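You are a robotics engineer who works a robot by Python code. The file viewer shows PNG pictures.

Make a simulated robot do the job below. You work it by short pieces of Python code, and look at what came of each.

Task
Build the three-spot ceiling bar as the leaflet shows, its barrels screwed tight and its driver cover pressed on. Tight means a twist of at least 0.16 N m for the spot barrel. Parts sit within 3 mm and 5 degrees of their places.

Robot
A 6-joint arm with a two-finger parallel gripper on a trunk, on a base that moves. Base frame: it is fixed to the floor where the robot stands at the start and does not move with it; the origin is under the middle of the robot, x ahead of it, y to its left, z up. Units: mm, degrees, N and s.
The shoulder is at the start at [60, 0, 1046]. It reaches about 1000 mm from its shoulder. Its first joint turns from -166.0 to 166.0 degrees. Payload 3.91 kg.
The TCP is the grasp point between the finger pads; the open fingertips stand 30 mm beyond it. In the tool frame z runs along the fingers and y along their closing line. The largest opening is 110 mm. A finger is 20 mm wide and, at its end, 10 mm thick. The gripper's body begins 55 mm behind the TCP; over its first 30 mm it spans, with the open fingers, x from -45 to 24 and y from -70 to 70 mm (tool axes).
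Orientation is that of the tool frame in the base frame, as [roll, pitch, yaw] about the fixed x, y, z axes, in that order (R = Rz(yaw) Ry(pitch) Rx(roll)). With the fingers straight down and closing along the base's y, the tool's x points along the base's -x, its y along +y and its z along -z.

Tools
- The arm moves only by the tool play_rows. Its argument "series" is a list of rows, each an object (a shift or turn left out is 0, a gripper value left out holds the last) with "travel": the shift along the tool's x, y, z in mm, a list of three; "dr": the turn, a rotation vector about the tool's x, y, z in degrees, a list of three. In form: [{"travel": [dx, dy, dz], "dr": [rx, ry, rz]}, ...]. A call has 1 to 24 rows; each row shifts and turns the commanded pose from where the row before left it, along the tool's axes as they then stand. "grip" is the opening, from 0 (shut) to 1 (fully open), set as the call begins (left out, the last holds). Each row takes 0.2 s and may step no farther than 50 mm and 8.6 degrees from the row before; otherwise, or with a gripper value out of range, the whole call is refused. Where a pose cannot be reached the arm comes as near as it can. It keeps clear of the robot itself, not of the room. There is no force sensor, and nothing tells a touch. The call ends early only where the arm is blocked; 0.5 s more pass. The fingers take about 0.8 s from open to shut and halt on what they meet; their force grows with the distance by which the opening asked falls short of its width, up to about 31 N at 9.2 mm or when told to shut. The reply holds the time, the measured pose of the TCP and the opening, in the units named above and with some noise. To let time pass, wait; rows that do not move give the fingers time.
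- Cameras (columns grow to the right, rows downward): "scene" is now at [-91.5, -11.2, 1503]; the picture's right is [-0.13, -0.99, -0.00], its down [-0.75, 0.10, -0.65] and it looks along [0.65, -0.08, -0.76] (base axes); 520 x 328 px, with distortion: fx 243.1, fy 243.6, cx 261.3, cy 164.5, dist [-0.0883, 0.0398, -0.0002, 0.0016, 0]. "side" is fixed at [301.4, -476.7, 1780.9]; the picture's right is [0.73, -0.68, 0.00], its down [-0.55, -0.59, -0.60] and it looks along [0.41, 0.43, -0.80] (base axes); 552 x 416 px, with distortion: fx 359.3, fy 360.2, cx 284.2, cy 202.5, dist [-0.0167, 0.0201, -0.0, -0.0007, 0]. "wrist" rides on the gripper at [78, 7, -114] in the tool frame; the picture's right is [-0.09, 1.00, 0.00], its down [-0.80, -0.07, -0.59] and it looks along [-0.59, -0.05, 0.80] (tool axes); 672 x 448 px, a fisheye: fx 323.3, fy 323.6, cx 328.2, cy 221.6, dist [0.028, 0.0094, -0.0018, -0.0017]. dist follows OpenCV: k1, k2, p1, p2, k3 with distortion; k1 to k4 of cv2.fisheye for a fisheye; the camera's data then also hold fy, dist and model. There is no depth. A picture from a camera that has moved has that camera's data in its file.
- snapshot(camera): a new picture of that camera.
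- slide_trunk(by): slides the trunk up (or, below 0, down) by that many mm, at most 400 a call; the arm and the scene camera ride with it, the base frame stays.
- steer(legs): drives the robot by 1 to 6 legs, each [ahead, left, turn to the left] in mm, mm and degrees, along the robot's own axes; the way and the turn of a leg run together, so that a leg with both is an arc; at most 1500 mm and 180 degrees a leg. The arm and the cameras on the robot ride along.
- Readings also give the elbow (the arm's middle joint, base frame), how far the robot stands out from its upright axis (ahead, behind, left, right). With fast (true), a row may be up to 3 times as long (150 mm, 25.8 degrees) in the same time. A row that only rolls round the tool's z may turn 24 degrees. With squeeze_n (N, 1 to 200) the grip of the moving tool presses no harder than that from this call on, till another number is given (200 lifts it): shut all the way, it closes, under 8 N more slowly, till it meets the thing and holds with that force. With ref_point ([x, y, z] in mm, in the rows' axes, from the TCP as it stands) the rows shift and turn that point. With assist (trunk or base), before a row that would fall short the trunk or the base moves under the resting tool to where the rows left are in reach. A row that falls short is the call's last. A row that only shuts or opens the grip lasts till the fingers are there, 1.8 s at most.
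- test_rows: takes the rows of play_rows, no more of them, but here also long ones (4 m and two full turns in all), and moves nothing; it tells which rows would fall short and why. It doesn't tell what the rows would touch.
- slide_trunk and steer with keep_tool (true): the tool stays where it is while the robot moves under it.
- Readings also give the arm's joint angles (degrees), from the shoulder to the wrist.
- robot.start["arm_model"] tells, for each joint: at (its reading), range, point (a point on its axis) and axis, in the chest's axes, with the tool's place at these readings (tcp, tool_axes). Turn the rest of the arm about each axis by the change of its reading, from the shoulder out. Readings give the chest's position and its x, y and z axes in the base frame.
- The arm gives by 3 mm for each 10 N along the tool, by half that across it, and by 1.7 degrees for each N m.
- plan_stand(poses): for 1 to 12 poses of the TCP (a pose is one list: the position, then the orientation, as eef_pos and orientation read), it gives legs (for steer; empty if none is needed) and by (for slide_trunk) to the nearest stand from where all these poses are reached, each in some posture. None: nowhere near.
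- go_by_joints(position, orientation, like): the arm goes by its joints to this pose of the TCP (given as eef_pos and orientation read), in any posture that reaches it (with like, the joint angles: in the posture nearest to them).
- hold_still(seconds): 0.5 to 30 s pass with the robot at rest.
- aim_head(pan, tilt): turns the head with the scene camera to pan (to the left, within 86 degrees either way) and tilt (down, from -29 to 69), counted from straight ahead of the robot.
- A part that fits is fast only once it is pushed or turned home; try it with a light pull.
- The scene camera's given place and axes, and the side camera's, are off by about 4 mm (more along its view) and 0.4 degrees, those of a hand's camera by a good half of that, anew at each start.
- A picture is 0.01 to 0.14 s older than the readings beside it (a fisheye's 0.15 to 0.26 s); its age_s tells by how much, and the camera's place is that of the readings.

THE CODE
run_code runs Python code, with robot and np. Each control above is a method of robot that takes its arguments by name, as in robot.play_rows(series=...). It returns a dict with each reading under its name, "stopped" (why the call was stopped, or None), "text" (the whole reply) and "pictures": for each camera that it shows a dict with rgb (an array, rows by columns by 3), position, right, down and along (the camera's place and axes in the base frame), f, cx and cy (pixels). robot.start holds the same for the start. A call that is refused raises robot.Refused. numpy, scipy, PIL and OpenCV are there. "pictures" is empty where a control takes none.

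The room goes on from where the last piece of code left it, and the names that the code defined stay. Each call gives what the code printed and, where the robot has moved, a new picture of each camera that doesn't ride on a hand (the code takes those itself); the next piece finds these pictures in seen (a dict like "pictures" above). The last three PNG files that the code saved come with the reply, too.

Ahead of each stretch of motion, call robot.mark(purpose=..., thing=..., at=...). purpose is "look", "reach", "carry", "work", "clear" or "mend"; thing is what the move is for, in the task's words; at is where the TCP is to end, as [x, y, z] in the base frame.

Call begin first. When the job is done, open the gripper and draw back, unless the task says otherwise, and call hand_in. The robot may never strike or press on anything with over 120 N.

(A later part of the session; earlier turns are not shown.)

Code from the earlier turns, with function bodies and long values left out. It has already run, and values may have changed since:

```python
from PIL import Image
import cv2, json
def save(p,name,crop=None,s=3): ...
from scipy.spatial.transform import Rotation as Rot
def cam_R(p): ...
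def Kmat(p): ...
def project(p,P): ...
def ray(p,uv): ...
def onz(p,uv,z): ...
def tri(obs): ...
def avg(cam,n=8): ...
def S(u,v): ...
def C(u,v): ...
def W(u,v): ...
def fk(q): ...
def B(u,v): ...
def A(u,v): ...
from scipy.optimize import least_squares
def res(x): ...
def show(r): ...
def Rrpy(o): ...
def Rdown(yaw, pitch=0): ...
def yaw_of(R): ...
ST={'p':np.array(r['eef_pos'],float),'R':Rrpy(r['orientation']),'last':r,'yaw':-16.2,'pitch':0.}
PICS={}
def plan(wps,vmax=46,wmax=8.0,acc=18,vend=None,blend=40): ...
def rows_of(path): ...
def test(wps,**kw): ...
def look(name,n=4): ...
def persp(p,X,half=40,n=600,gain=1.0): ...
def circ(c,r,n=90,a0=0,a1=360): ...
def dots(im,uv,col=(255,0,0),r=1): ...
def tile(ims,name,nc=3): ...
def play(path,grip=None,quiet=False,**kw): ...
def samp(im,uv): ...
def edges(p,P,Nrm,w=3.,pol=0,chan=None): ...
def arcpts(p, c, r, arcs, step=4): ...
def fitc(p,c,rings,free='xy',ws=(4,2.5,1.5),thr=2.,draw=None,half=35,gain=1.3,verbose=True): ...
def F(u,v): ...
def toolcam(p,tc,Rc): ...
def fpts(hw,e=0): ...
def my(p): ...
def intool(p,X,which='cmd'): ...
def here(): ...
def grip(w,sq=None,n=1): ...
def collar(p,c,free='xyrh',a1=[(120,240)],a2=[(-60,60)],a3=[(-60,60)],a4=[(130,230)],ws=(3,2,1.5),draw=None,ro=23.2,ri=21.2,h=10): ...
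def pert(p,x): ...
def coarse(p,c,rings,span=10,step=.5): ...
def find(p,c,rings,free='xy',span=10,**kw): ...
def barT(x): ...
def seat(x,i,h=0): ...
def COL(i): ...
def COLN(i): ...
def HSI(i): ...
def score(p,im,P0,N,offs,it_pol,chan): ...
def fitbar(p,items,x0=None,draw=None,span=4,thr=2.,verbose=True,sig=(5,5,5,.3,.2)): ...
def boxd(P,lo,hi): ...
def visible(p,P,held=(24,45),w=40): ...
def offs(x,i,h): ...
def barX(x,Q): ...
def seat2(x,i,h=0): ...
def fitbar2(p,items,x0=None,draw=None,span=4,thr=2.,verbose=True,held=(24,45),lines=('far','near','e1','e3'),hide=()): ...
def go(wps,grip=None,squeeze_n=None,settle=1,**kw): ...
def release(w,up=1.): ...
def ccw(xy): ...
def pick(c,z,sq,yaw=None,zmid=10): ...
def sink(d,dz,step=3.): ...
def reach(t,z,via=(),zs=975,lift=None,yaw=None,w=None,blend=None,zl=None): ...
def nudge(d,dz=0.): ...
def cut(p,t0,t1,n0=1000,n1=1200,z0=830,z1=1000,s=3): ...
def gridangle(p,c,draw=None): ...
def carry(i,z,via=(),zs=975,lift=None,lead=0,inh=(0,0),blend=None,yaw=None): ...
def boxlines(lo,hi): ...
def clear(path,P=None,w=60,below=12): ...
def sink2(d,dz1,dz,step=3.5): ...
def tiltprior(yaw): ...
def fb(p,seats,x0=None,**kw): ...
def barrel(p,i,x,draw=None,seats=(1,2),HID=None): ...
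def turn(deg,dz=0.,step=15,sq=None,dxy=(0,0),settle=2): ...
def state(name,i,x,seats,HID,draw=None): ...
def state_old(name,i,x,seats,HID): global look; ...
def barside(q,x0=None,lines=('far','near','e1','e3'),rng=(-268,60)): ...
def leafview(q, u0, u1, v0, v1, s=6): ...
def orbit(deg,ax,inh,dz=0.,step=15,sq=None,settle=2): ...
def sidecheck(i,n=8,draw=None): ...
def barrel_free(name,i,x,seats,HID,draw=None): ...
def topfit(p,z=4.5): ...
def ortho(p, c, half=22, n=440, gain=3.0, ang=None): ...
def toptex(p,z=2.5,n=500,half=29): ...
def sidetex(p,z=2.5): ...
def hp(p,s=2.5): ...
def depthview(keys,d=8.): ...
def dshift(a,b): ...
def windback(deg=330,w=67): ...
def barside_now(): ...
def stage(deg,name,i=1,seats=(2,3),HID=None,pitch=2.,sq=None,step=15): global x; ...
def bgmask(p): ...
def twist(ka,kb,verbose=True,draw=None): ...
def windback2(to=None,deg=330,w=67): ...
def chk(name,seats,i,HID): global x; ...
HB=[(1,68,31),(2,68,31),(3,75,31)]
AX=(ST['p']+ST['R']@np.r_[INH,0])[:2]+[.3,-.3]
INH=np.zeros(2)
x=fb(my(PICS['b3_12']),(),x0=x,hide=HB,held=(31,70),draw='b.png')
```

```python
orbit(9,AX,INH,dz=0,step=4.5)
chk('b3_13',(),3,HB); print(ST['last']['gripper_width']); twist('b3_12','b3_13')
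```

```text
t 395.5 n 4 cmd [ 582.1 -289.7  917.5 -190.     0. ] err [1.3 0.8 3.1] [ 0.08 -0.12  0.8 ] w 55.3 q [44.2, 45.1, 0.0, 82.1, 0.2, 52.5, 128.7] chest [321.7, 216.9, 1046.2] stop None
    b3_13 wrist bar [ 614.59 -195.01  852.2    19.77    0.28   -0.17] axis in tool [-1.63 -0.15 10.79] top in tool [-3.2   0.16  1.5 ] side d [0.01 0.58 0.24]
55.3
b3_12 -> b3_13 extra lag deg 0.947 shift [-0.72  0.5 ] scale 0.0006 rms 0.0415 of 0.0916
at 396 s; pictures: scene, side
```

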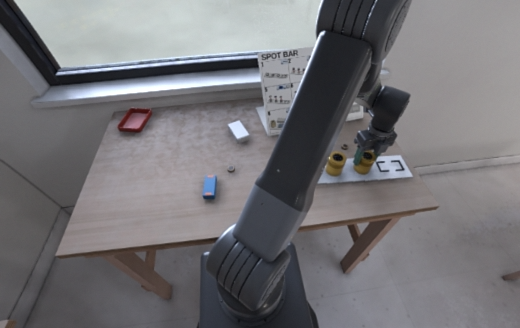

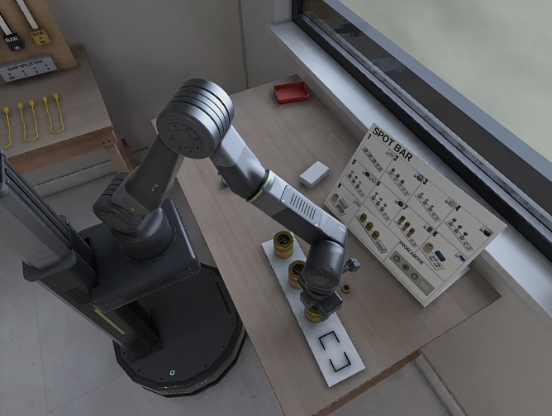

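```python
def barortho(p,xb,z,cu=0,ct=-205,hu=56,ht=72,s=6,gain=1.):
    U,T=np.meshgrid(np.arange(-hu,hu,1/s)+cu,np.arange(ht,-ht,-1/s)+ct)
    P=barX(xb,np.stack([U,T,0*U+z],-1).reshape(-1,3)); uv=project(p,P).reshape(U.shape+(2,)).astype(np.float32)
    im=np.clip(cv2.remap(p['rgb'].astype(np.float32),uv[...,0],uv[...,1],cv2.INTER_CUBIC)*gain,0,255).astype(np.uint8)
    f=lambda u,t:(int((u-cu+hu)*s),int((ht-(t-ct))*s))
    for u in range(-50,51,10):
        for t in range(-270,-139,10): cv2.circle(im,f(u,t),1,(255,0,0) if (u or t!=-210) else (0,255,0),-1)
    return im
XB={}
ims=[]
for k,se,hide in (('b3_1',(3,),[(1,68,31),(2,68,31)]),('b3_12',(),HB),('b2_6',(3,),[(1,68,31),(2,75,31),(3,65,24)])):
    p=my(PICS[k]); x0=x.copy(); x0[:4]=[614.5,-195,851.5,19]
    XB[k]=fb(p,se,x0=x0,hide=hide,held=(31,70)); ims.append(barortho(p,XB[k],0,gain=1.3))
Image.fromarray(np.hstack(ims)).save('d.png')
```

```text
bar [615.36, -191.64, 854.39, 18.95, -0.31, -5.1] res [((3, 0, 23.2), 0.1, 31), ('far', -0.09, 33), ('near', 0.01, 34)]
bar [613.66, -194.82, 851.88, 18.76, 0.25, -0.21] res [('far', -0.0, 96), ('near', 0.01, 9), ('e3', -0.0, 17)]
bar [614.42, -195.99, 852.16, 19.29, 0.22, -0.62] res [((3, 0, 23.2), 0.35, 26), ('far', -0.09, 67), ('near', 0.02, 27), ('e1', 0.05, 8)]
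at 396 s; pictures: none, as the robot has not moved
```

View /tmp/d.png

```text
The path /tmp/d.png does not exist. Please provide a valid path.
```

```python
x0=x.copy(); x0[:4]=[615.05,-193.82,850.23,19.04]
XB['b3_1']=fb(my(PICS['b3_1']),(3,),x0=x0,hide=[(1,68,31),(2,68,31)],held=(31,70))
ims=[barortho(my(PICS[k]),XB[k],0,gain=1.3) for k in ('b3_1','b3_12','b2_6')]
Image.fromarray(np.hstack(ims)).save('brk.png')
import os; print(os.getcwd())
```

```text
bar [615.05, -193.82, 850.23, 19.04, -0.31, -0.38] res [((3, 0, 23.2), -0.02, 25), ('far', -0.01, 38), ('near', 0.01, 33)]
/workdir/runs/start0
at 396 s; pictures: none, as the robot has not moved
```

```python
Image.fromarray(np.hstack(ims[:2])).save('d.png'); Image.fromarray(ims[2]).save('e.png'); print(ims[0].shape)
```

```text
(864, 672, 3)
at 396 s; pictures: d.png, e.png
```

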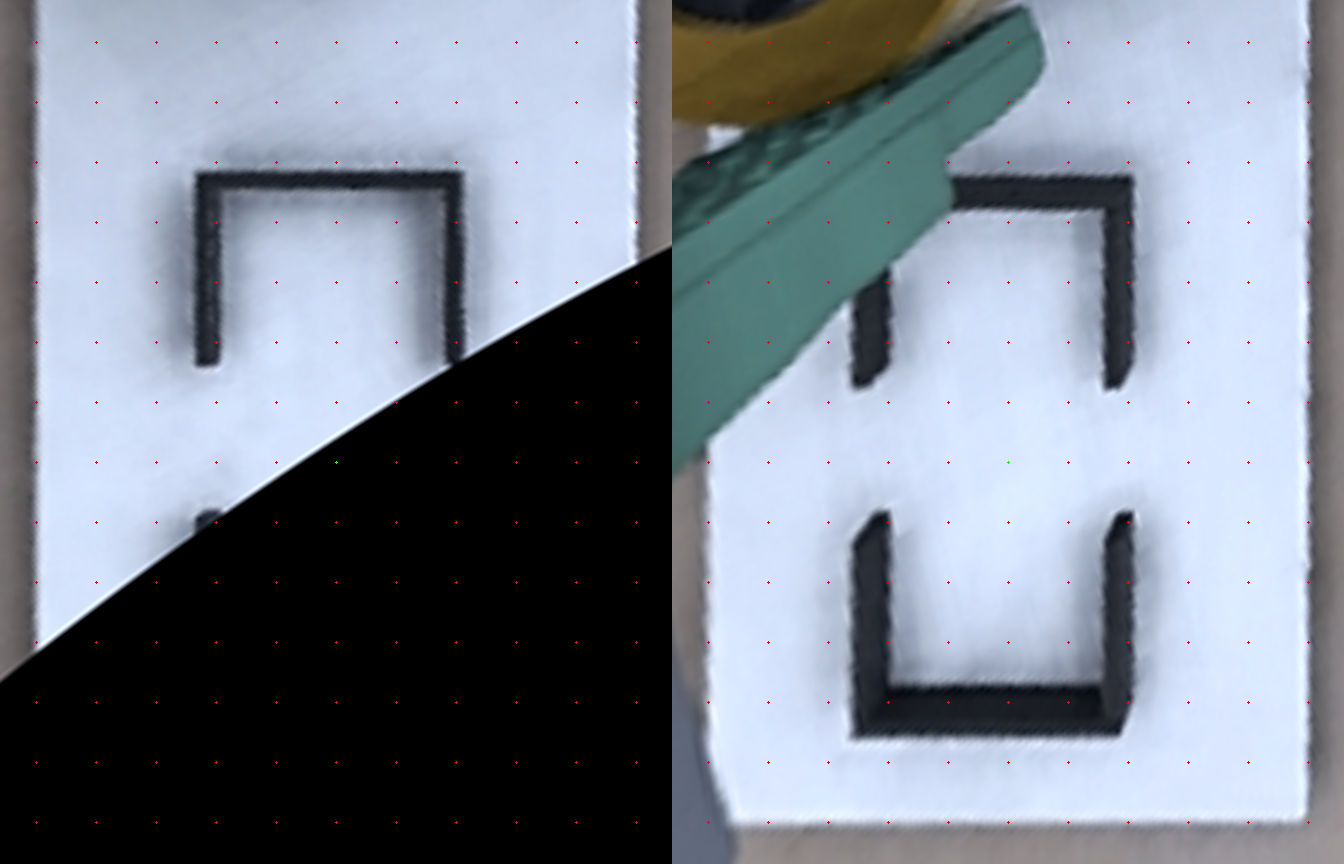

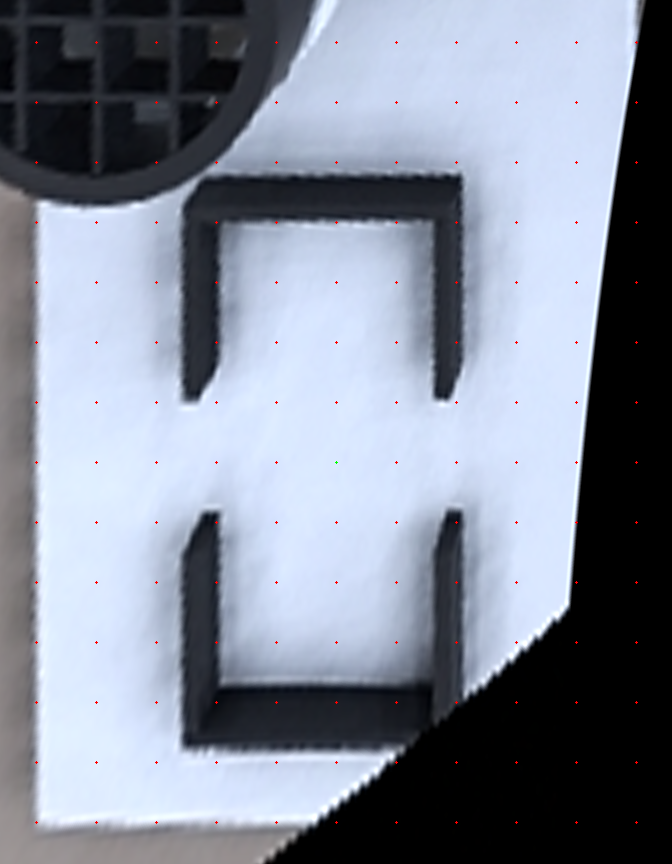

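```python
P=ST['p'].copy()
robot.mark(purpose='clear',thing='spot barrel 3',at=[P[0],P[1],985])
play([here()]*2,grip=68)
p=my(look('b3_14')); x1=fb(p,(),x0=x,hide=HB,held=(31,70)); tw=twist('b3_14','b3_13'); XB['b3_14']=x1
REF=np.array(barside_now()); print(REF)
assert tw>.45
tD=np.array([712.3,210.6])
wp=[(P[0],P[1],985,-180,0),(tD[0],tD[1],975,-25,0),(tD[0],tD[1],917,-22,0)]
pa=plan(wp,blend=[22,50],vmax=49,wmax=12); print(len(pa),clear(pa)); 
robot.mark(purpose='reach',thing='driver',at=[712,211,884])
play(pa+[pa[-1]]*2,grip=62,fast=True)
p=my(look('drv_1')); save(p['rgb'][::-1,::-1],'w.png',s=2)
```

```text
t 396.5 n 2 cmd [ 582.1 -289.7  917.5 -190.     0. ] err [1.2 2.3 2.3] [ 0.3  -0.05  0.1 ] w 68.2 q [44.1, 45.1, 0.0, 82.1, 0.2, 52.7, 129.5] chest [321.7, 217.0, 1046.1] stop None
bar [613.51, -195.9, 852.03, 19.0, 0.16, -0.26] res [('far', 0.0, 96), ('near', 0.02, 6), ('e3', -0.01, 23)]
b3_14 -> b3_13 extra lag deg 0.745 shift [-0.09  1.06] scale -0.0035 rms 0.0125 of 0.084
[ 614.01 -195.91   18.77]
17 (np.float64(179.7), 'fing', array([657.,  -2., 979.]))
t 401.2 n 19 cmd [712.3 210.6 917.  -22.    0. ] err [-0.1  4.7  1.3] [ 0.28 -0.11 -0.1 ] w 62.2 q [-29.5, 28.5, 0.0, 116.5, 0.3, 34.9, 35.1] chest [322.0, 219.6, 1045.8] stop None
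at 401 s; pictures: scene, side, w.png
```

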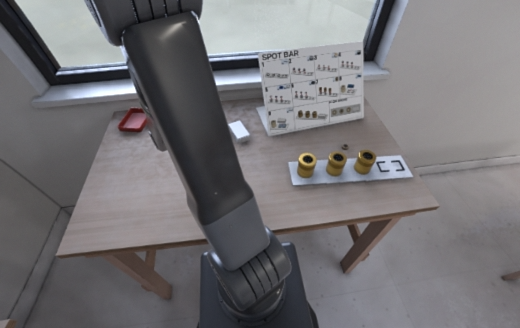

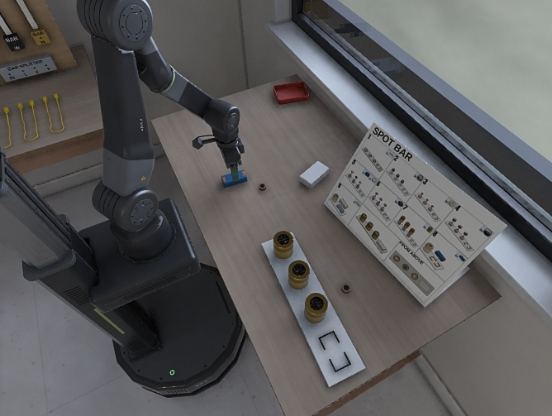

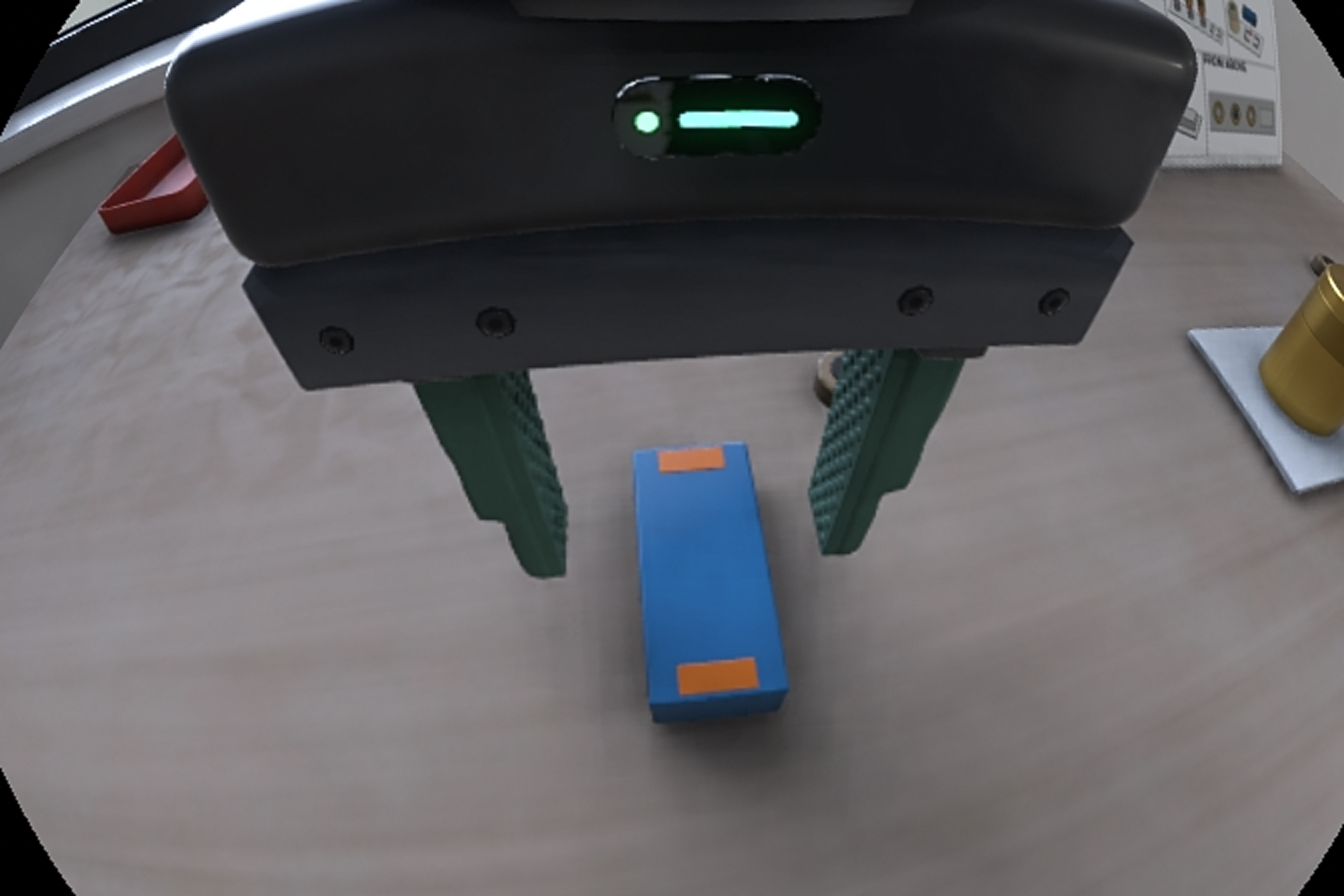

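```python
def boxR(b): return Rot.from_euler('z',b[3],degrees=True).as_matrix()@Rot.from_euler('xy',b[7:9],degrees=True).as_matrix()
def boxP(b,Q): # Q in units of half length, half width, height (0 bottom..1 top); b=cx,cy,zb,ang,L,W,H,roll,pitch
    return b[:3]+(Q*[b[4]/2,b[5]/2,b[6]])@boxR(b).T
BE={'tn':((-1,-.9,1),(-1,.9,1),(-1,0,0)),'tf':((1,-.9,1),(1,.9,1),(1,0,0)),'tl':((-.95,1,1),(.95,1,1),(0,1,0)),'tr':((-.95,-1,1),(.95,-1,1),(0,-1,0)),
    'bn':((-1,-.9,0),(-1,.9,0),(-1,0,0)),'bf':((1,-.9,0),(1,.9,0),(1,0,0)),'bl':((-.95,1,0),(.95,1,0),(0,1,0)),'br':((-.95,-1,0),(.95,-1,0),(0,-1,0)),
    'vnl':((-1,1,.1),(-1,1,.9),(0,1,0)),'vnr':((-1,-1,.1),(-1,-1,.9),(0,-1,0))}
def fitbox(p,b,keys,sig,ws=(4,2.5,1.5,1.5),thr=2.,draw=None,verbose=True,half=55,skip=None):
    b=np.array(b,float); b0=b.copy(); sig=np.array(sig,float); fr=sig>0
    for w in ws:
        E=[]
        for k,pol,ch in keys:
            a,c,nn=BE[k]; Q=np.linspace(a,c,int(max(6,np.linalg.norm(boxP(b,np.array([a]))-boxP(b,np.array([c])))/1.8)))
            if skip is not None: Q=Q[~skip(k,Q)]
            if not len(Q): continue
            e,n,m=edges(p,boxP(b,Q),np.tile(boxR(b)@np.array(nn,float),(len(Q),1)),w,pol,ch); ok=m>thr
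            if ok.sum()>2: E.append((k,Q[ok],e[ok],n[ok]))
        def un(v): bb=b.copy(); bb[fr]=v; return bb
        def res(bb): return [((project(p,boxP(bb,Q))-e)*n).sum(1) for k,Q,e,n in E]
        s=least_squares(lambda v:np.r_[np.concatenate(res(un(v))),(v-b0[fr])/sig[fr]*.5],b[fr],loss='soft_l1',f_scale=.3); b=un(s.x)
    if verbose: print('box',b.round(2).tolist(),[(e[0],round(float(np.median(r)),2),len(r)) for e,r in zip(E,res(b))])
    if draw is not None:
        im,f=persp(p,boxP(b,np.array([[0,0,.5]]))[0],half,600,1.2)
        for k,(a,c,nn) in BE.items(): dots(im,f(boxP(b,np.linspace(a,c,12))))
        for k,Q,e,n in E: dots(im,f(p['position']+ray(p,e)*200),(0,255,0))
        draw.append(im)
    return b
for nm,px in (('far l',(634,451)),('far r',(746,442)),('near l',(650,705)),('near r',(788,689))): print(nm,onz(p,F(*px),868).round(1))
print(onz(p,F(653,722),846).round(1),onz(p,F(779,710),846).round(1))
```

```text
far l [[755.3 208.5 868. ]]
far r [[742.7 175.6 868. ]]
near l [[681.8 237.6 868. ]]
near r [[669.5 204.8 868. ]]
[[682.3 237.6 846. ]] [[669.  204.3 846. ]]
at 401 s; pictures: none, as the robot has not moved
```

```python
BLU=(1,0,-1)
KD=[('tl',1,BLU),('tr',1,BLU),('tf',1,BLU),('bn',1,BLU),('tn',-1,None)]
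D=[]
bd=fitbox(p,[712.3,206.6,846,-21.6,79,35,22,0,0],KD,[5,5,0,5,5,5,5,0,0],draw=D)
yw=round(bd[3],1); t=bd[:2]+[.3,2.2]
go([(t[0],t[1],897,yw,0),(t[0],t[1],884.5,yw,0)],vend=5,blend=8,settle=2)
p=my(look('drv_2'))
b2=fitbox(p,np.r_[t,bd[2:]],KD,[5,5,3,5,0,0,0,0,0],draw=D,ws=(6,4,2.5,1.5)); print(intool(p,b2[:3]).round(2),b2[3]-ST['yaw'])
Image.fromarray(np.hstack(D)).save('d.png')
```

```text
box [712.22, 207.07, 846.0, -21.3, 78.78, 35.23, 23.83, 0.0, 0.0] [('tl', -0.0, 41), ('tr', 0.0, 41), ('tf', -0.11, 17), ('bn', 0.02, 17), ('tn', 0.0, 17)]
t 402.5 n 6 cmd [712.5 209.3 884.5 -21.3   0. ] err [0.2 2.3 1.4] [ 0.13  0.06 -0.2 ] w 62.2 q [-28.9, 33.6, 0.0, 117.4, 0.3, 28.9, 34.0] chest [322.1, 219.6, 1045.8] stop None
box [712.07, 209.55, 845.5, -21.15, 78.78, 35.23, 23.83, 0.0, 0.0] [('tl', -0.01, 41), ('tr', -0.09, 41), ('tf', 0.12, 17), ('bn', 0.16, 17), ('tn', 0.07, 15)]
[ 0.52  0.1  39.  ] 0.14765890359356248
at 403 s; pictures: scene, side, d.png
```

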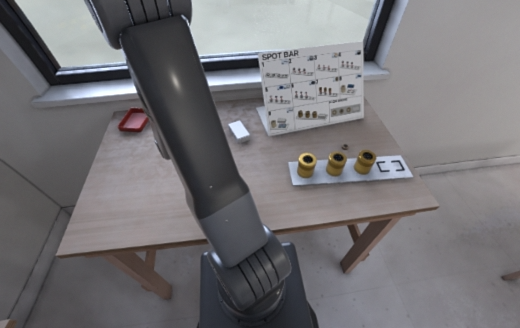

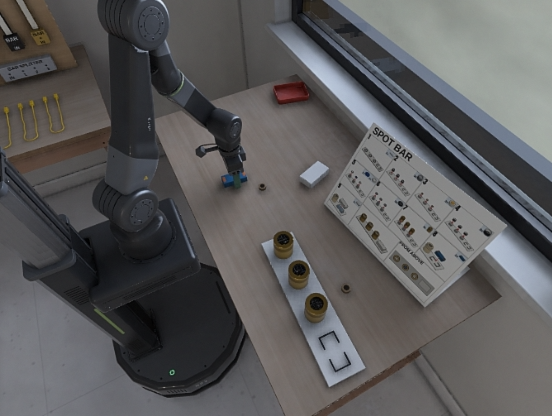

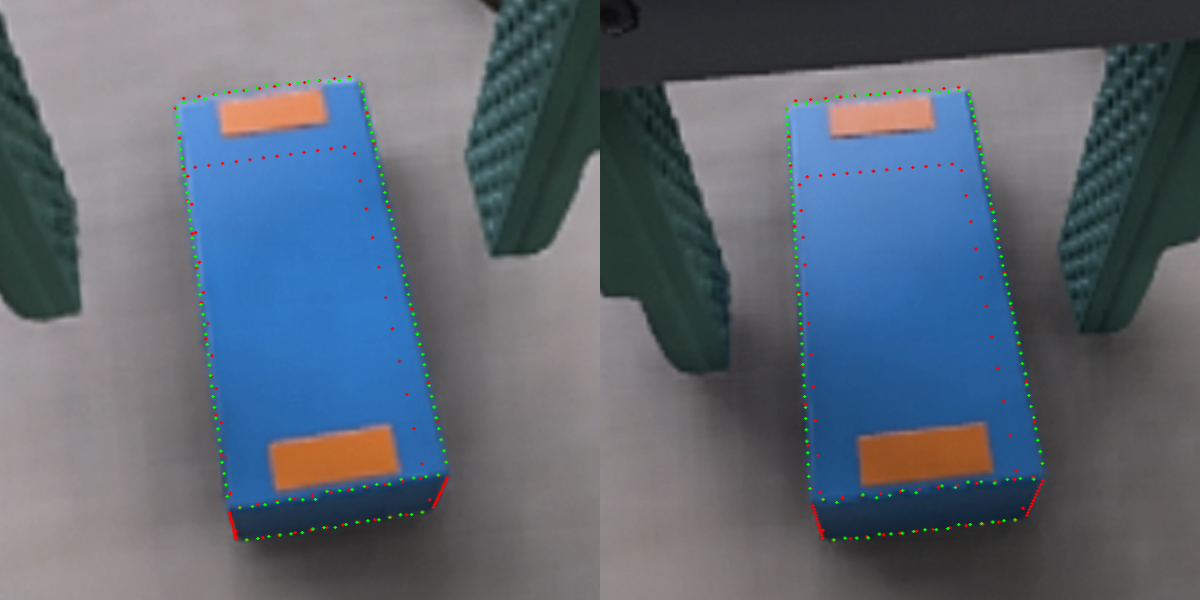

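```python
grip(0,15)
p=my(look('drv_3')); D=[]
b3=fitbox(p,b2,KD,[5,5,3,5,0,0,0,0,0]); dinh=intool(p,b3[:3]); print('in hand',dinh.round(2),b3[3]-ST['yaw'])
assert 31<ST['last']['gripper_width']<37
yb=71.1; t=np.array([547.6,-389.3])-(Rdown(yb)@np.r_[dinh[:2],0])[:2]
P=ST['p'].copy()
wp=[(P[0],P[1],985,-15,0),(t[0],t[1],990,69,0),(t[0],t[1],912,yb,0)]
pa=plan(wp,blend=[70,30],vmax=49,wmax=8.3,vend=10); print(len(pa),clear(pa)); print([ (q[:3].round(0).tolist()) for q in pa])
robot.mark(purpose='carry',thing='driver',at=[547.6,-389.5,890])
go(wp,blend=[70,30],vend=10,settle=2)
p=my(look('drv_4')); save(p['rgb'][::-1,::-1],'w.png',s=2)
```

```text
t 404.3 n 1 cmd [712.5 209.3 884.5 -21.3   0. ] err [0.5 2.  1.5] [0.17 0.15 0.4 ] w 35.2 q [-28.9, 33.7, 0.0, 117.2, 0.3, 29.2, 33.4] chest [322.1, 219.7, 1045.9] stop None
box [711.62, 209.88, 845.01, -21.54, 78.78, 35.23, 23.83, 0.0, 0.0] [('tl', 0.0, 41), ('tr', 0.0, 41), ('tf', -0.1, 17), ('bn', 0.01, 17), ('tn', -0.09, 15)]
in hand [ 1.07  0.24 39.49] -0.24067671680985825
19 (np.float64(200.3), 'fing', array([657.,   6., 987.]))
[[713.0, 209.0, 902.0], [713.0, 209.0, 937.0], [707.0, 188.0, 976.0], [694.0, 143.0, 986.0], [682.0, 98.0, 986.0], [669.0, 52.0, 986.0], [657.0, 6.0, 987.0], [644.0, -39.0, 987.0], [632.0, -85.0, 987.0], [619.0, -131.0, 988.0], [606.0, -177.0, 988.0], [594.0, -222.0, 989.0], [581.0, -268.0, 989.0], [569.0, -314.0, 989.0], [556.0, -359.0, 990.0], [548.0, -387.0, 970.0], [548.0, -388.0, 941.0], [548.0, -388.0, 922.0], [548.0, -388.0, 912.0]]
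t 409.4 n 21 cmd [ 548.2 -388.4  912.    71.1    0. ] err [-2.1  1.6  1.8] [ 0.19 -0.07 -0.2 ] w 35.6 q [51.8, 53.8, 0.0, 65.5, 0.1, 60.8, -138.9] chest [321.7, 217.8, 1045.5] stop None
at 409 s; pictures: scene, side, w.png
```

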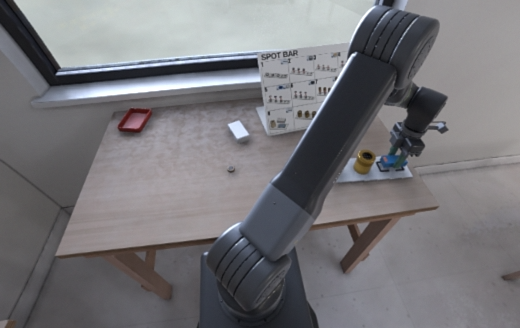

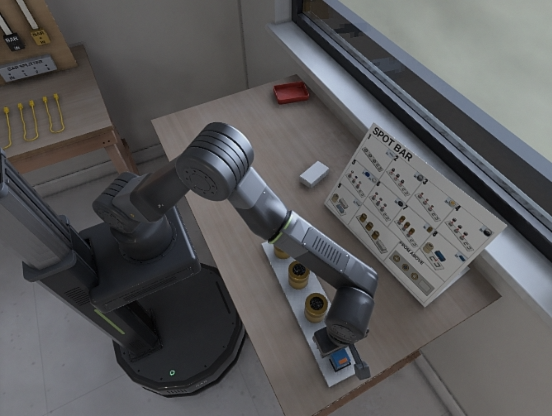

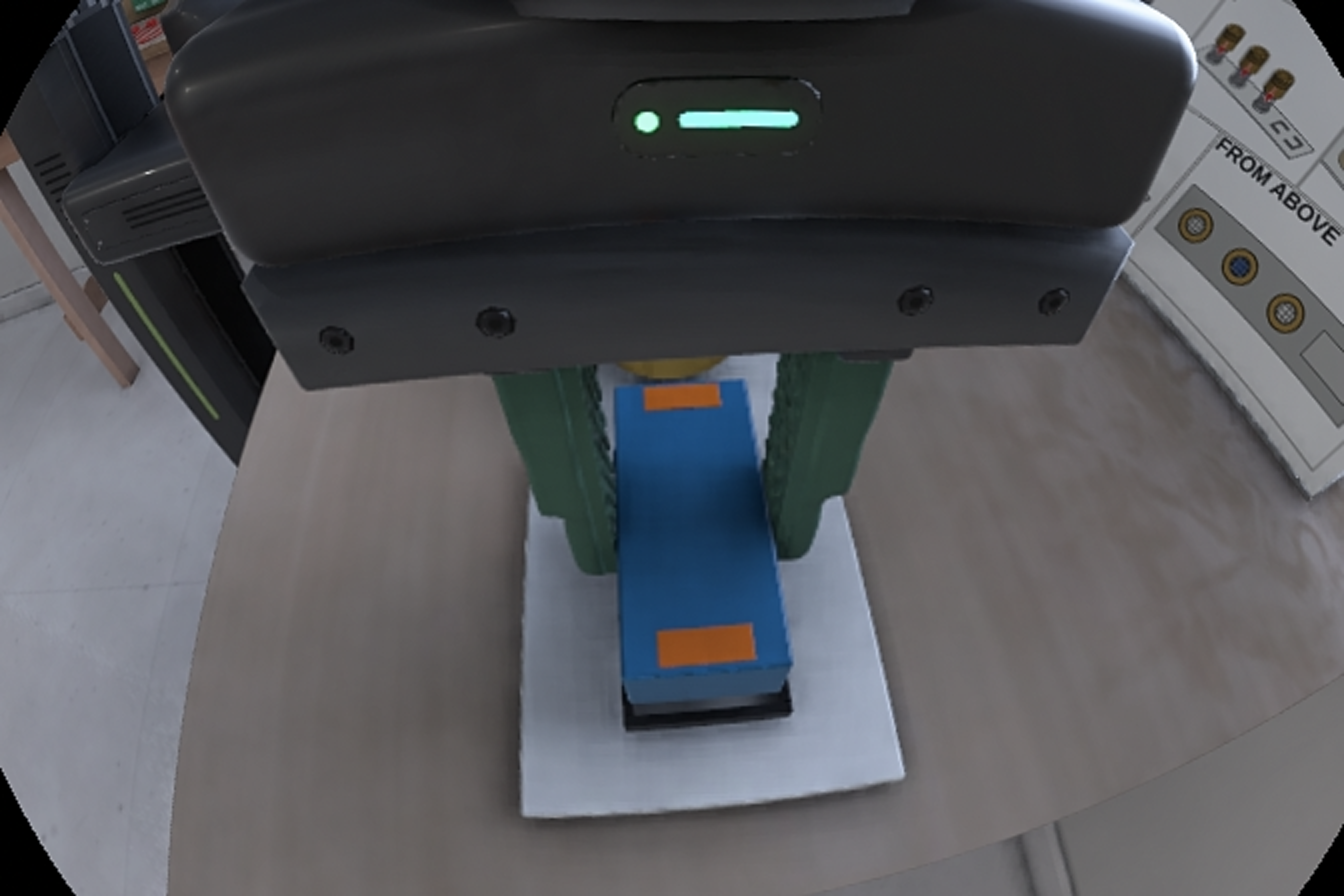

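```python
BC=np.array([-.2,-205.9,0.])
def held_box(p,inh,dims,ang0=0.):
    c=p['cmd'][0]+p['cmd'][1]@inh; return np.r_[c,yaw_of(p['cmd'][1])+ang0,dims,0,0]
def over_bracket(name,keys,inh,dims,sig=[5,5,0,3,0,0,0,0,0],hw=19.,drawname='d.png',x0=None,skip=None):
    global x
    p=my(PICS[name]); D=[]
    x=fb(p,(),x0=x if x0 is None else x0,hide=[],held=(31,70),draw='b.png',lines=('far','near','e3'))
    b=fitbox(p,held_box(p,inh,dims),keys,sig,ws=(3,2,1.5),skip=skip)
    c0=barX(x,BC); hh=b[2]-c0[2]; c=barX(x,BC+[0,0,hh*0]); d=c[:2]-b[:2]
    da=((90-x[3])-b[3]+90)%180-90
    print('in hand',intool(p,b[:3]).round(2),'offset',d.round(2),'in tool',(p['cmd'][1].T@np.r_[d,0])[:2].round(2),'bottom over bar',hh.round(2),'turn',da.round(2))
    im,f=persp(p,barX(x,BC+[0,-25,10]),50,700,1.3)
    for z in (0,8):
        for hu,ht in ((21.3,43.7),):
            for a,c_ in (((-hu,-ht),(hu,-ht)),((-hu,-ht),(-hu,-12)),((hu,-ht),(hu,-12))): dots(im,f(barX(x,BC+np.linspace(np.r_[a,z],np.r_[c_,z],12))),(255,255,0) if z else (255,0,0))
    dots(im,f(barX(x,BC+np.linspace([-19.1,-41.5,8],[19.1,-41.5,8],12))),(0,255,255))
    for k in ('tl','tr','tf','tn','bn'): dots(im,f(boxP(b,np.linspace(BE[k][0],BE[k][1],12))),(0,255,0))
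    Image.fromarray(im).save(drawname)
    return d,hh,da,b
x0=x.copy(); x0[:4]=[614.5,-195,851.5,18.9]
KD2=[('tl',1,BLU),('tr',1,BLU),('tf',1,BLU),('tn',1,None)]
d,hh,da,b=over_bracket('drv_4',KD2,dinh,bd[4:7],x0=x0)
```

```text
bar [614.82, -193.79, 850.59, 18.66, -0.43, -0.16] res [('far', 0.01, 18), ('near', 0.03, 18), ('e3', -0.01, 24)]
box [547.51, -390.08, 872.51, 70.71, 78.78, 35.23, 23.83, 0.0, 0.0] [('tl', 0.29, 41), ('tr', 0.31, 41), ('tf', -0.26, 7), ('tn', -0.19, 15)]
in hand [ 1.84  0.07 39.49] offset [1.24 1.28] in tool [-1.62 -0.76] bottom over bar 20.36 turn 0.63
at 409 s; pictures: b.png, d.png
```

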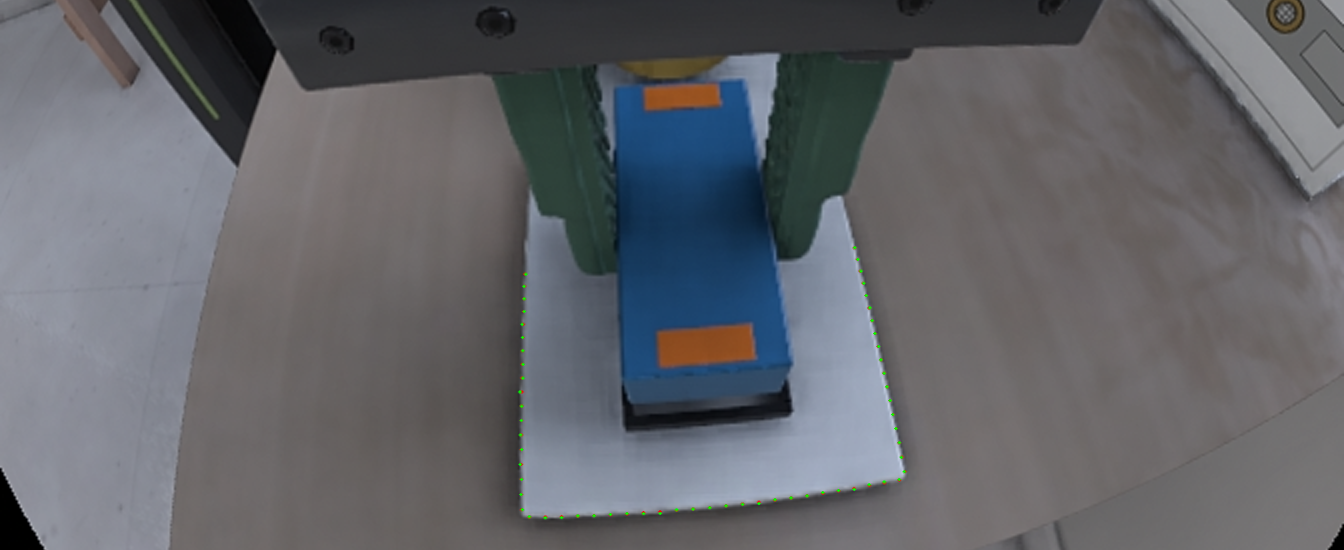

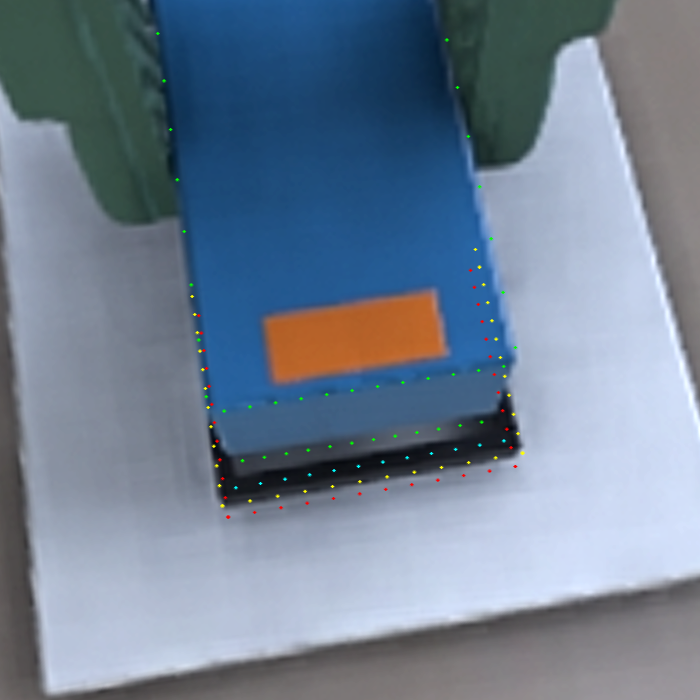

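```python
BE['in']=((-41.5/43.7,-.8,1),(-41.5/43.7,.8,1),(1,0,0))
BE['sl']=((-.99,1,1),(-.85,1,1),(0,1,0)); BE['sr']=((-.99,-1,1),(-.85,-1,1),(0,-1,0))
def bracket(p,keys=('bn','in','sl','sr'),draw=None):
    c=barX(x,BC+[0,1.5,0]); b0=np.r_[c,90-x[3],87.4,42.7,8,0,0]
    return fitbox(p,b0,[(k,1,None) for k in keys],[4,4,0,0,0,0,0,0,0],ws=(3,2,1.5),draw=draw,half=55)
def drv_state(name):
    global x
    p=my(PICS[name]); D=[]
    x=fb(p,(),x0=x,hide=[],held=(31,70),lines=('far','near','e3'))
    k=bracket(p,draw=D)
    b=fitbox(p,held_box(p,dinh,bd[4:7]),[('tl',1,BLU),('tr',1,BLU),('tf',1,BLU),('bn',1,BLU)],[5,5,0,3,0,0,0,0,0],ws=(3,2,1.5),draw=D)
    d=k[:2]-b[:2]; d2=barX(x,BC)[:2]-b[:2]; T=lambda d:(p['cmd'][1].T@np.r_[d,0])[:2].round(2)
    print('in hand',intool(p,b[:3]).round(2),'offset',d.round(2),'in tool',T(d),'by bar edges',T(d2),'bottom over bar',(b[2]-k[2]).round(2),'turn',(90-x[3]-b[3]).round(2))
    Image.fromarray(np.hstack(D)).save('d.png'); return d,b,k
drv_state('drv_4')
P=ST['p'].copy(); d=np.array([.8,.9])
play([np.r_[P[:2]+d*f,P[2]-z,71.1+.4*f,0] for f,z in ((.5,3),(.9,7),(1,9.3),(1,9.5),(1,9.5),(1,9.5))])
look('drv_5'); d,b,k=drv_state('drv_5')
```

```text
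bar [614.81, -193.8, 850.58, 18.66, -0.44, -0.16] res [('far', 0.0, 18), ('near', 0.03, 18), ('e3', 0.01, 24)]
box [549.06, -387.26, 852.14, 71.34, 87.4, 42.7, 8.0, 0.0, 0.0] [('bn', -0.2, 21), ('in', -0.25, 18), ('sl', -0.41, 6), ('sr', -0.54, 6)]
box [547.86, -389.09, 872.51, 70.74, 78.78, 35.23, 23.83, 0.0, 0.0] [('tl', 0.3, 41), ('tr', 0.3, 41), ('tf', -0.58, 17), ('bn', -0.12, 17)]
in hand [ 0.78  0.06 39.49] offset [1.2  1.82] in tool [-2.11 -0.55] by bar edges [-0.56 -0.75] bottom over bar 20.38 turn 0.61
t 410.7 n 6 cmd [ 549.  -387.5  902.5   71.5    0. ] err [-0.7  2.7  3. ] [ 0.28 -0.1  -0.2 ] w 35.6 q [51.6, 54.5, 0.0, 65.8, 0.1, 59.8, -139.3] chest [321.7, 217.7, 1045.5] stop None
bar [615.32, -196.1, 849.7, 18.79, -0.47, -0.15] res [('far', 0.0, 18), ('near', 0.11, 18), ('e3', -0.01, 24)]
box [549.19, -389.49, 851.39, 71.21, 87.4, 42.7, 8.0, 0.0, 0.0] [('bn', -0.3, 21), ('in', -0.4, 18), ('sl', -0.49, 6), ('sr', -0.41, 6)]
box [548.63, -388.24, 863.01, 71.15, 78.78, 35.23, 23.83, 0.0, 0.0] [('tl', 0.3, 41), ('tr', 0.3, 41), ('tf', -0.5, 17), ('bn', -0.1, 17)]
in hand [ 0.84  0.08 39.49] offset [ 0.56 -1.25] in tool [ 1.01 -0.93] by bar edges [ 2.53 -1.04] bottom over bar 11.63 turn 0.06
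at 411 s; pictures: scene, side, d.png
```

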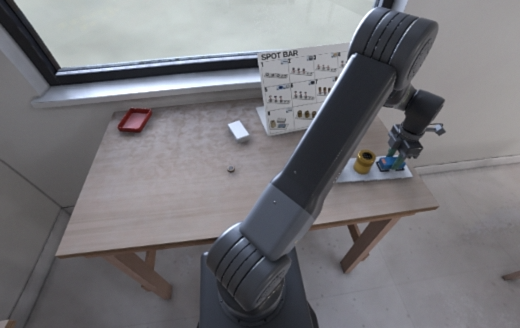

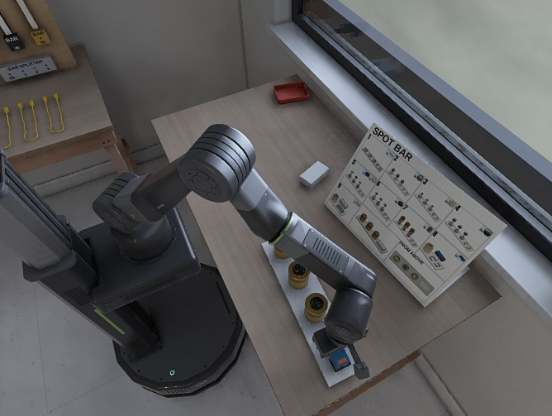

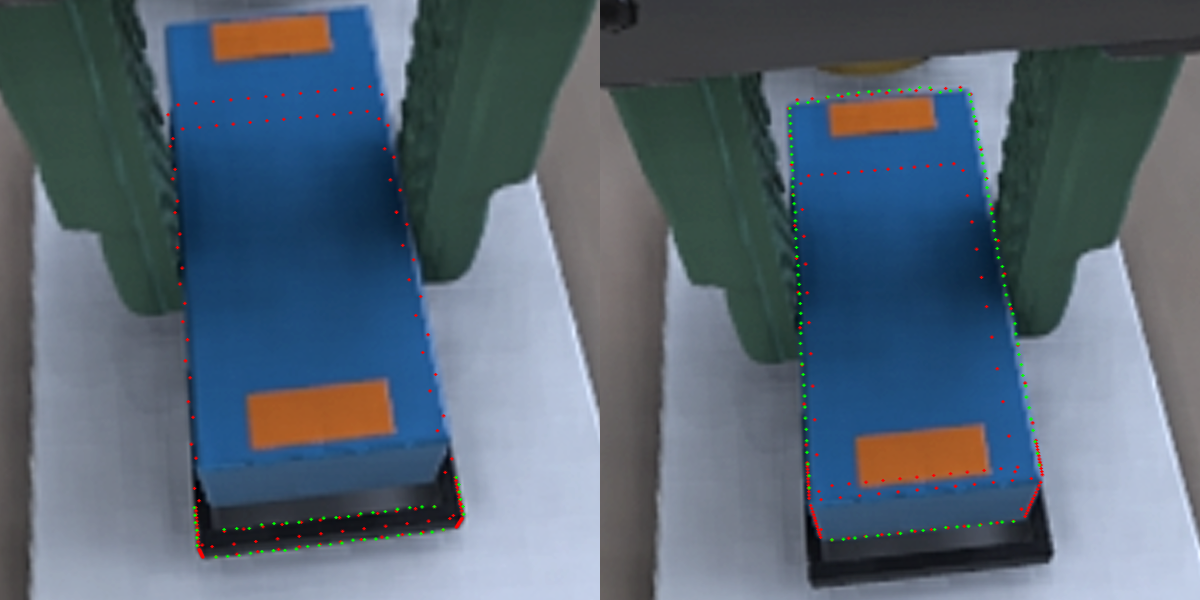

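```python
P=ST['p'].copy(); d=np.array([.7,-1.0])
play([np.r_[P[:2]+d*f,P[2]-z,71.5,0] for f,z in ((.6,1.2),(1,2.3),(1,2.3),(1,2.3))])
look('drv_6'); d,b,k=drv_state('drv_6')
```

```text
t 411.6 n 4 cmd [ 549.7 -388.5  900.2   71.5    0. ] err [0.4 2.1 2.9] [ 0.28 -0.1  -0.2 ] w 35.6 q [51.5, 54.9, 0.0, 65.3, 0.1, 59.9, -139.2] chest [321.7, 217.7, 1045.5] stop None
bar [614.05, -194.72, 848.88, 18.75, -0.5, -0.16] res [('far', 0.0, 17), ('near', -0.0, 17), ('e3', 0.0, 24)]
box [548.0, -388.13, 850.66, 71.25, 87.4, 42.7, 8.0, 0.0, 0.0] [('bn', -0.21, 21), ('in', -0.19, 17), ('sl', -0.42, 6), ('sr', -0.53, 6)]
box [549.3, -389.27, 860.71, 71.13, 78.78, 35.23, 23.83, 0.0, 0.0] [('tl', 0.29, 41), ('tr', 0.3, 41), ('tf', -0.55, 16), ('bn', -0.0, 17)]
in hand [ 0.88  0.1  39.49] offset [-1.3   1.14] in tool [-0.67  1.59] by bar edges [0.84 1.44] bottom over bar 10.05 turn 0.12
at 412 s; pictures: scene, side, d.png
```

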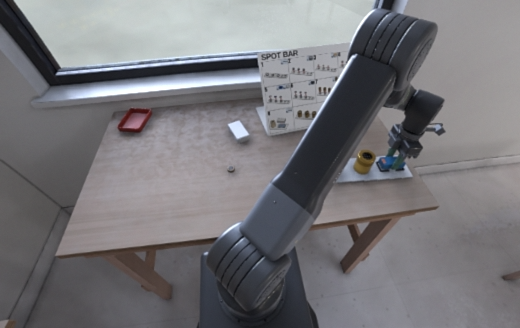

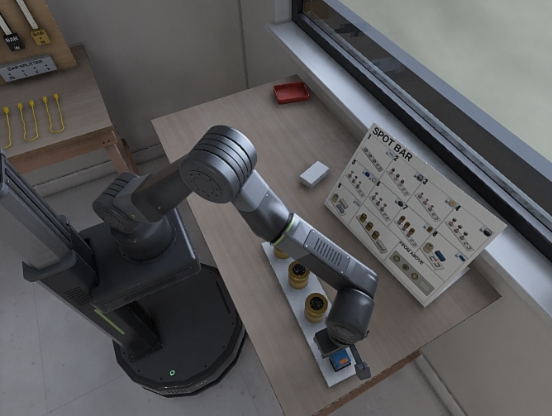

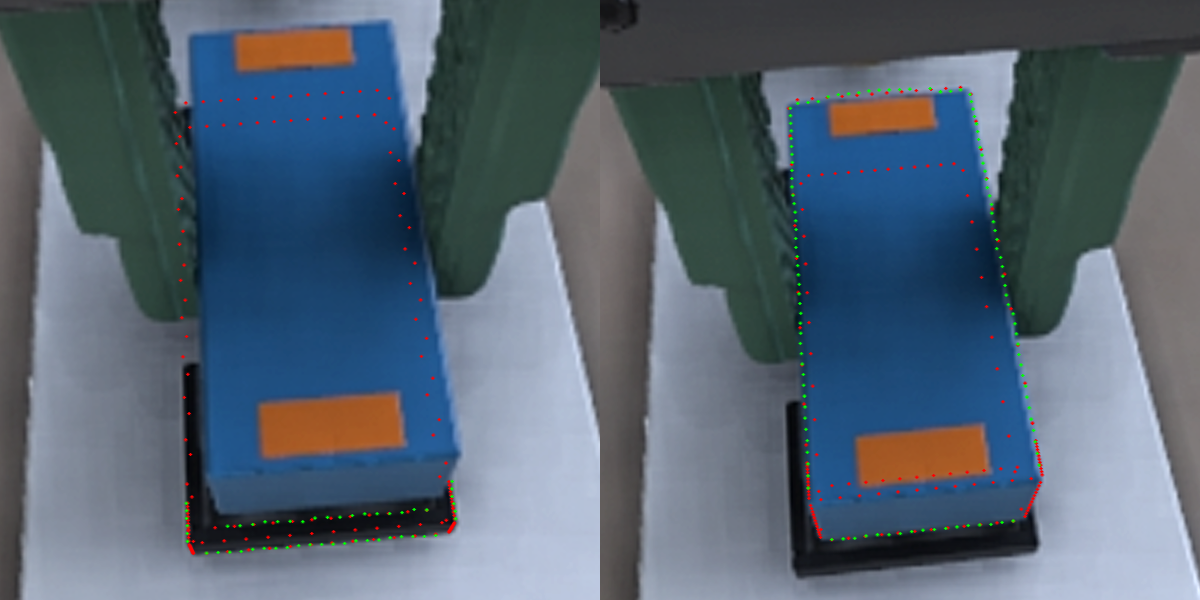

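```python
P=ST['p'].copy(); d=-.25*np.array([.961,.276])-.15*np.array([.276,-.961])
play([np.r_[P[:2]+d*f,P[2]-z,71.5,0] for f,z in ((.6,.6),(1,1.2),(1,1.2),(1,1.2))])
look('drv_7'); d,b,k=drv_state('drv_7')
```

```text
t 412.5 n 4 cmd [ 549.4 -388.4  899.    71.5    0. ] err [-0.6  2.4  2.7] [ 0.28 -0.1  -0.2 ] w 35.6 q [51.6, 54.9, 0.0, 65.6, 0.1, 59.6, -139.3] chest [321.7, 217.7, 1045.5] stop None
bar [614.92, -195.55, 849.85, 18.79, -0.47, -0.16] res [('far', 0.0, 17), ('near', 0.1, 17), ('e3', 0.04, 24)]
box [548.83, -388.96, 851.52, 71.21, 87.4, 42.7, 8.0, 0.0, 0.0] [('bn', -0.29, 21), ('in', -0.26, 16), ('sl', -0.21, 6), ('sr', -0.24, 6)]
box [549.0, -389.2, 859.51, 71.09, 78.78, 35.23, 23.83, 0.0, 0.0] [('tl', 0.3, 41), ('tr', 0.2, 41), ('tf', -0.61, 16), ('bn', -0.08, 17)]
in hand [ 0.89  0.11 39.49] offset [-0.17  0.24] in tool [-0.17  0.24] by bar edges [1.33 0.16] bottom over bar 7.99 turn 0.12
at 413 s; pictures: scene, side, d.png
```

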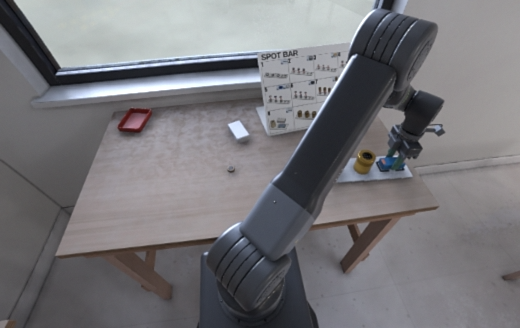

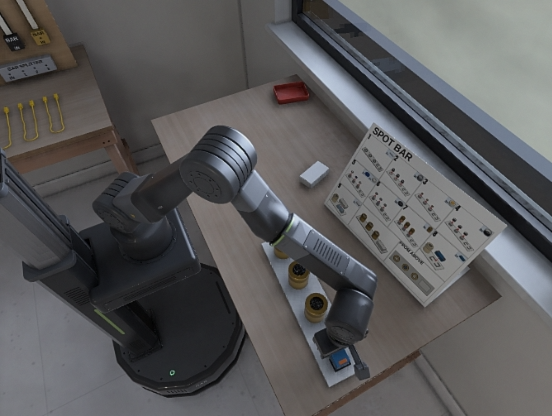

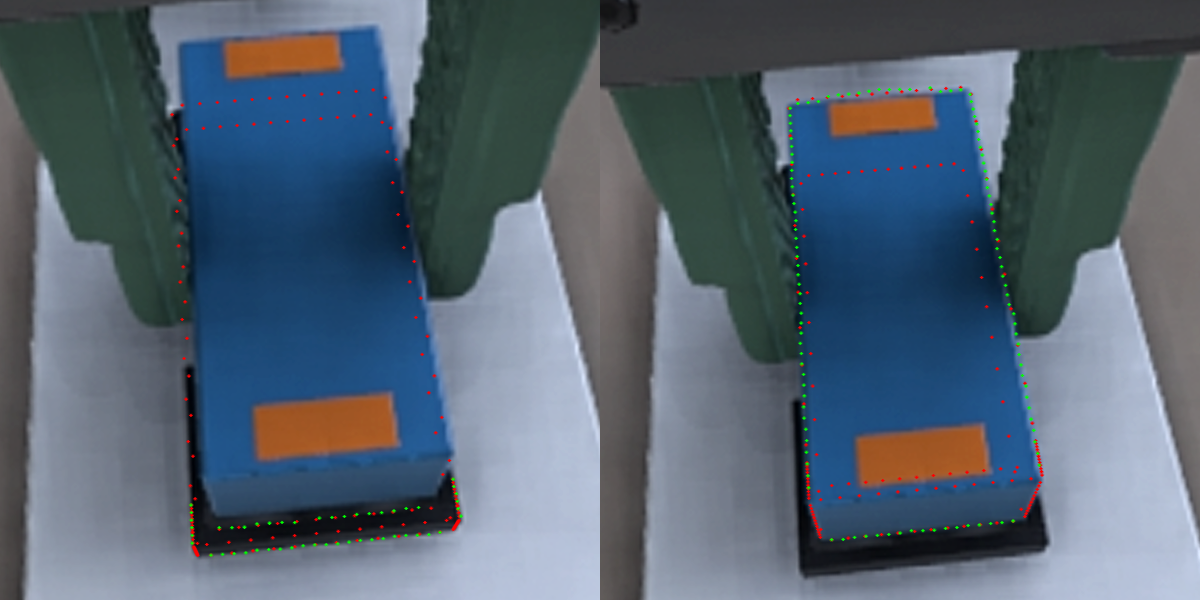

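```python
P=ST['p'].copy()
play([np.r_[P[:2],P[2]-z,71.5,0] for z in (2,4.5,6.8,8.3,9,9,9)])
p=my(look('drv_8')); D=[]
x=fb(p,(),x0=x,hide=[],held=(31,70),lines=('far','near','e3'))
k=bracket(p,keys=('bn','sl','sr'),draw=D)
b=fitbox(p,held_box(p,dinh,bd[4:7]),[('tl',1,BLU),('tr',1,BLU),('tf',1,BLU)],[5,5,0,3,0,0,0,0,0],ws=(3,2,1.5),draw=D)
print('in hand',intool(p,b[:3]).round(2),'offset',(k-b)[:2].round(2),'bottom over bar',(b[2]-k[2]).round(2))
Image.fromarray(np.hstack(D)).save('d.png')
```

```text
t 414.0 n 7 cmd [ 549.4 -388.4  890.    71.5    0. ] err [0.  0.5 2.9] [ 0.09 -0.03 -0.1 ] w 35.6 q [51.6, 55.6, 0.0, 65.7, 0.0, 58.7, -139.2] chest [321.7, 217.9, 1045.6] stop None
bar [614.66, -194.65, 848.41, 18.76, -0.45, -0.16] res [('far', 0.04, 16), ('near', -0.02, 16), ('e3', 0.01, 24)]
box [548.64, -388.13, 850.01, 71.24, 87.4, 42.7, 8.0, 0.0, 0.0] [('bn', 0.0, 21), ('sl', -0.4, 6), ('sr', -0.5, 6)]
box [549.14, -388.75, 850.51, 71.15, 78.78, 35.23, 23.83, 0.0, 0.0] [('tl', 0.21, 41), ('tr', 0.2, 41), ('tf', -0.01, 15)]
in hand [ 0.42  0.13 39.49] offset [-0.5   0.62] bottom over bar 0.5
at 414 s; pictures: scene, side, d.png
```

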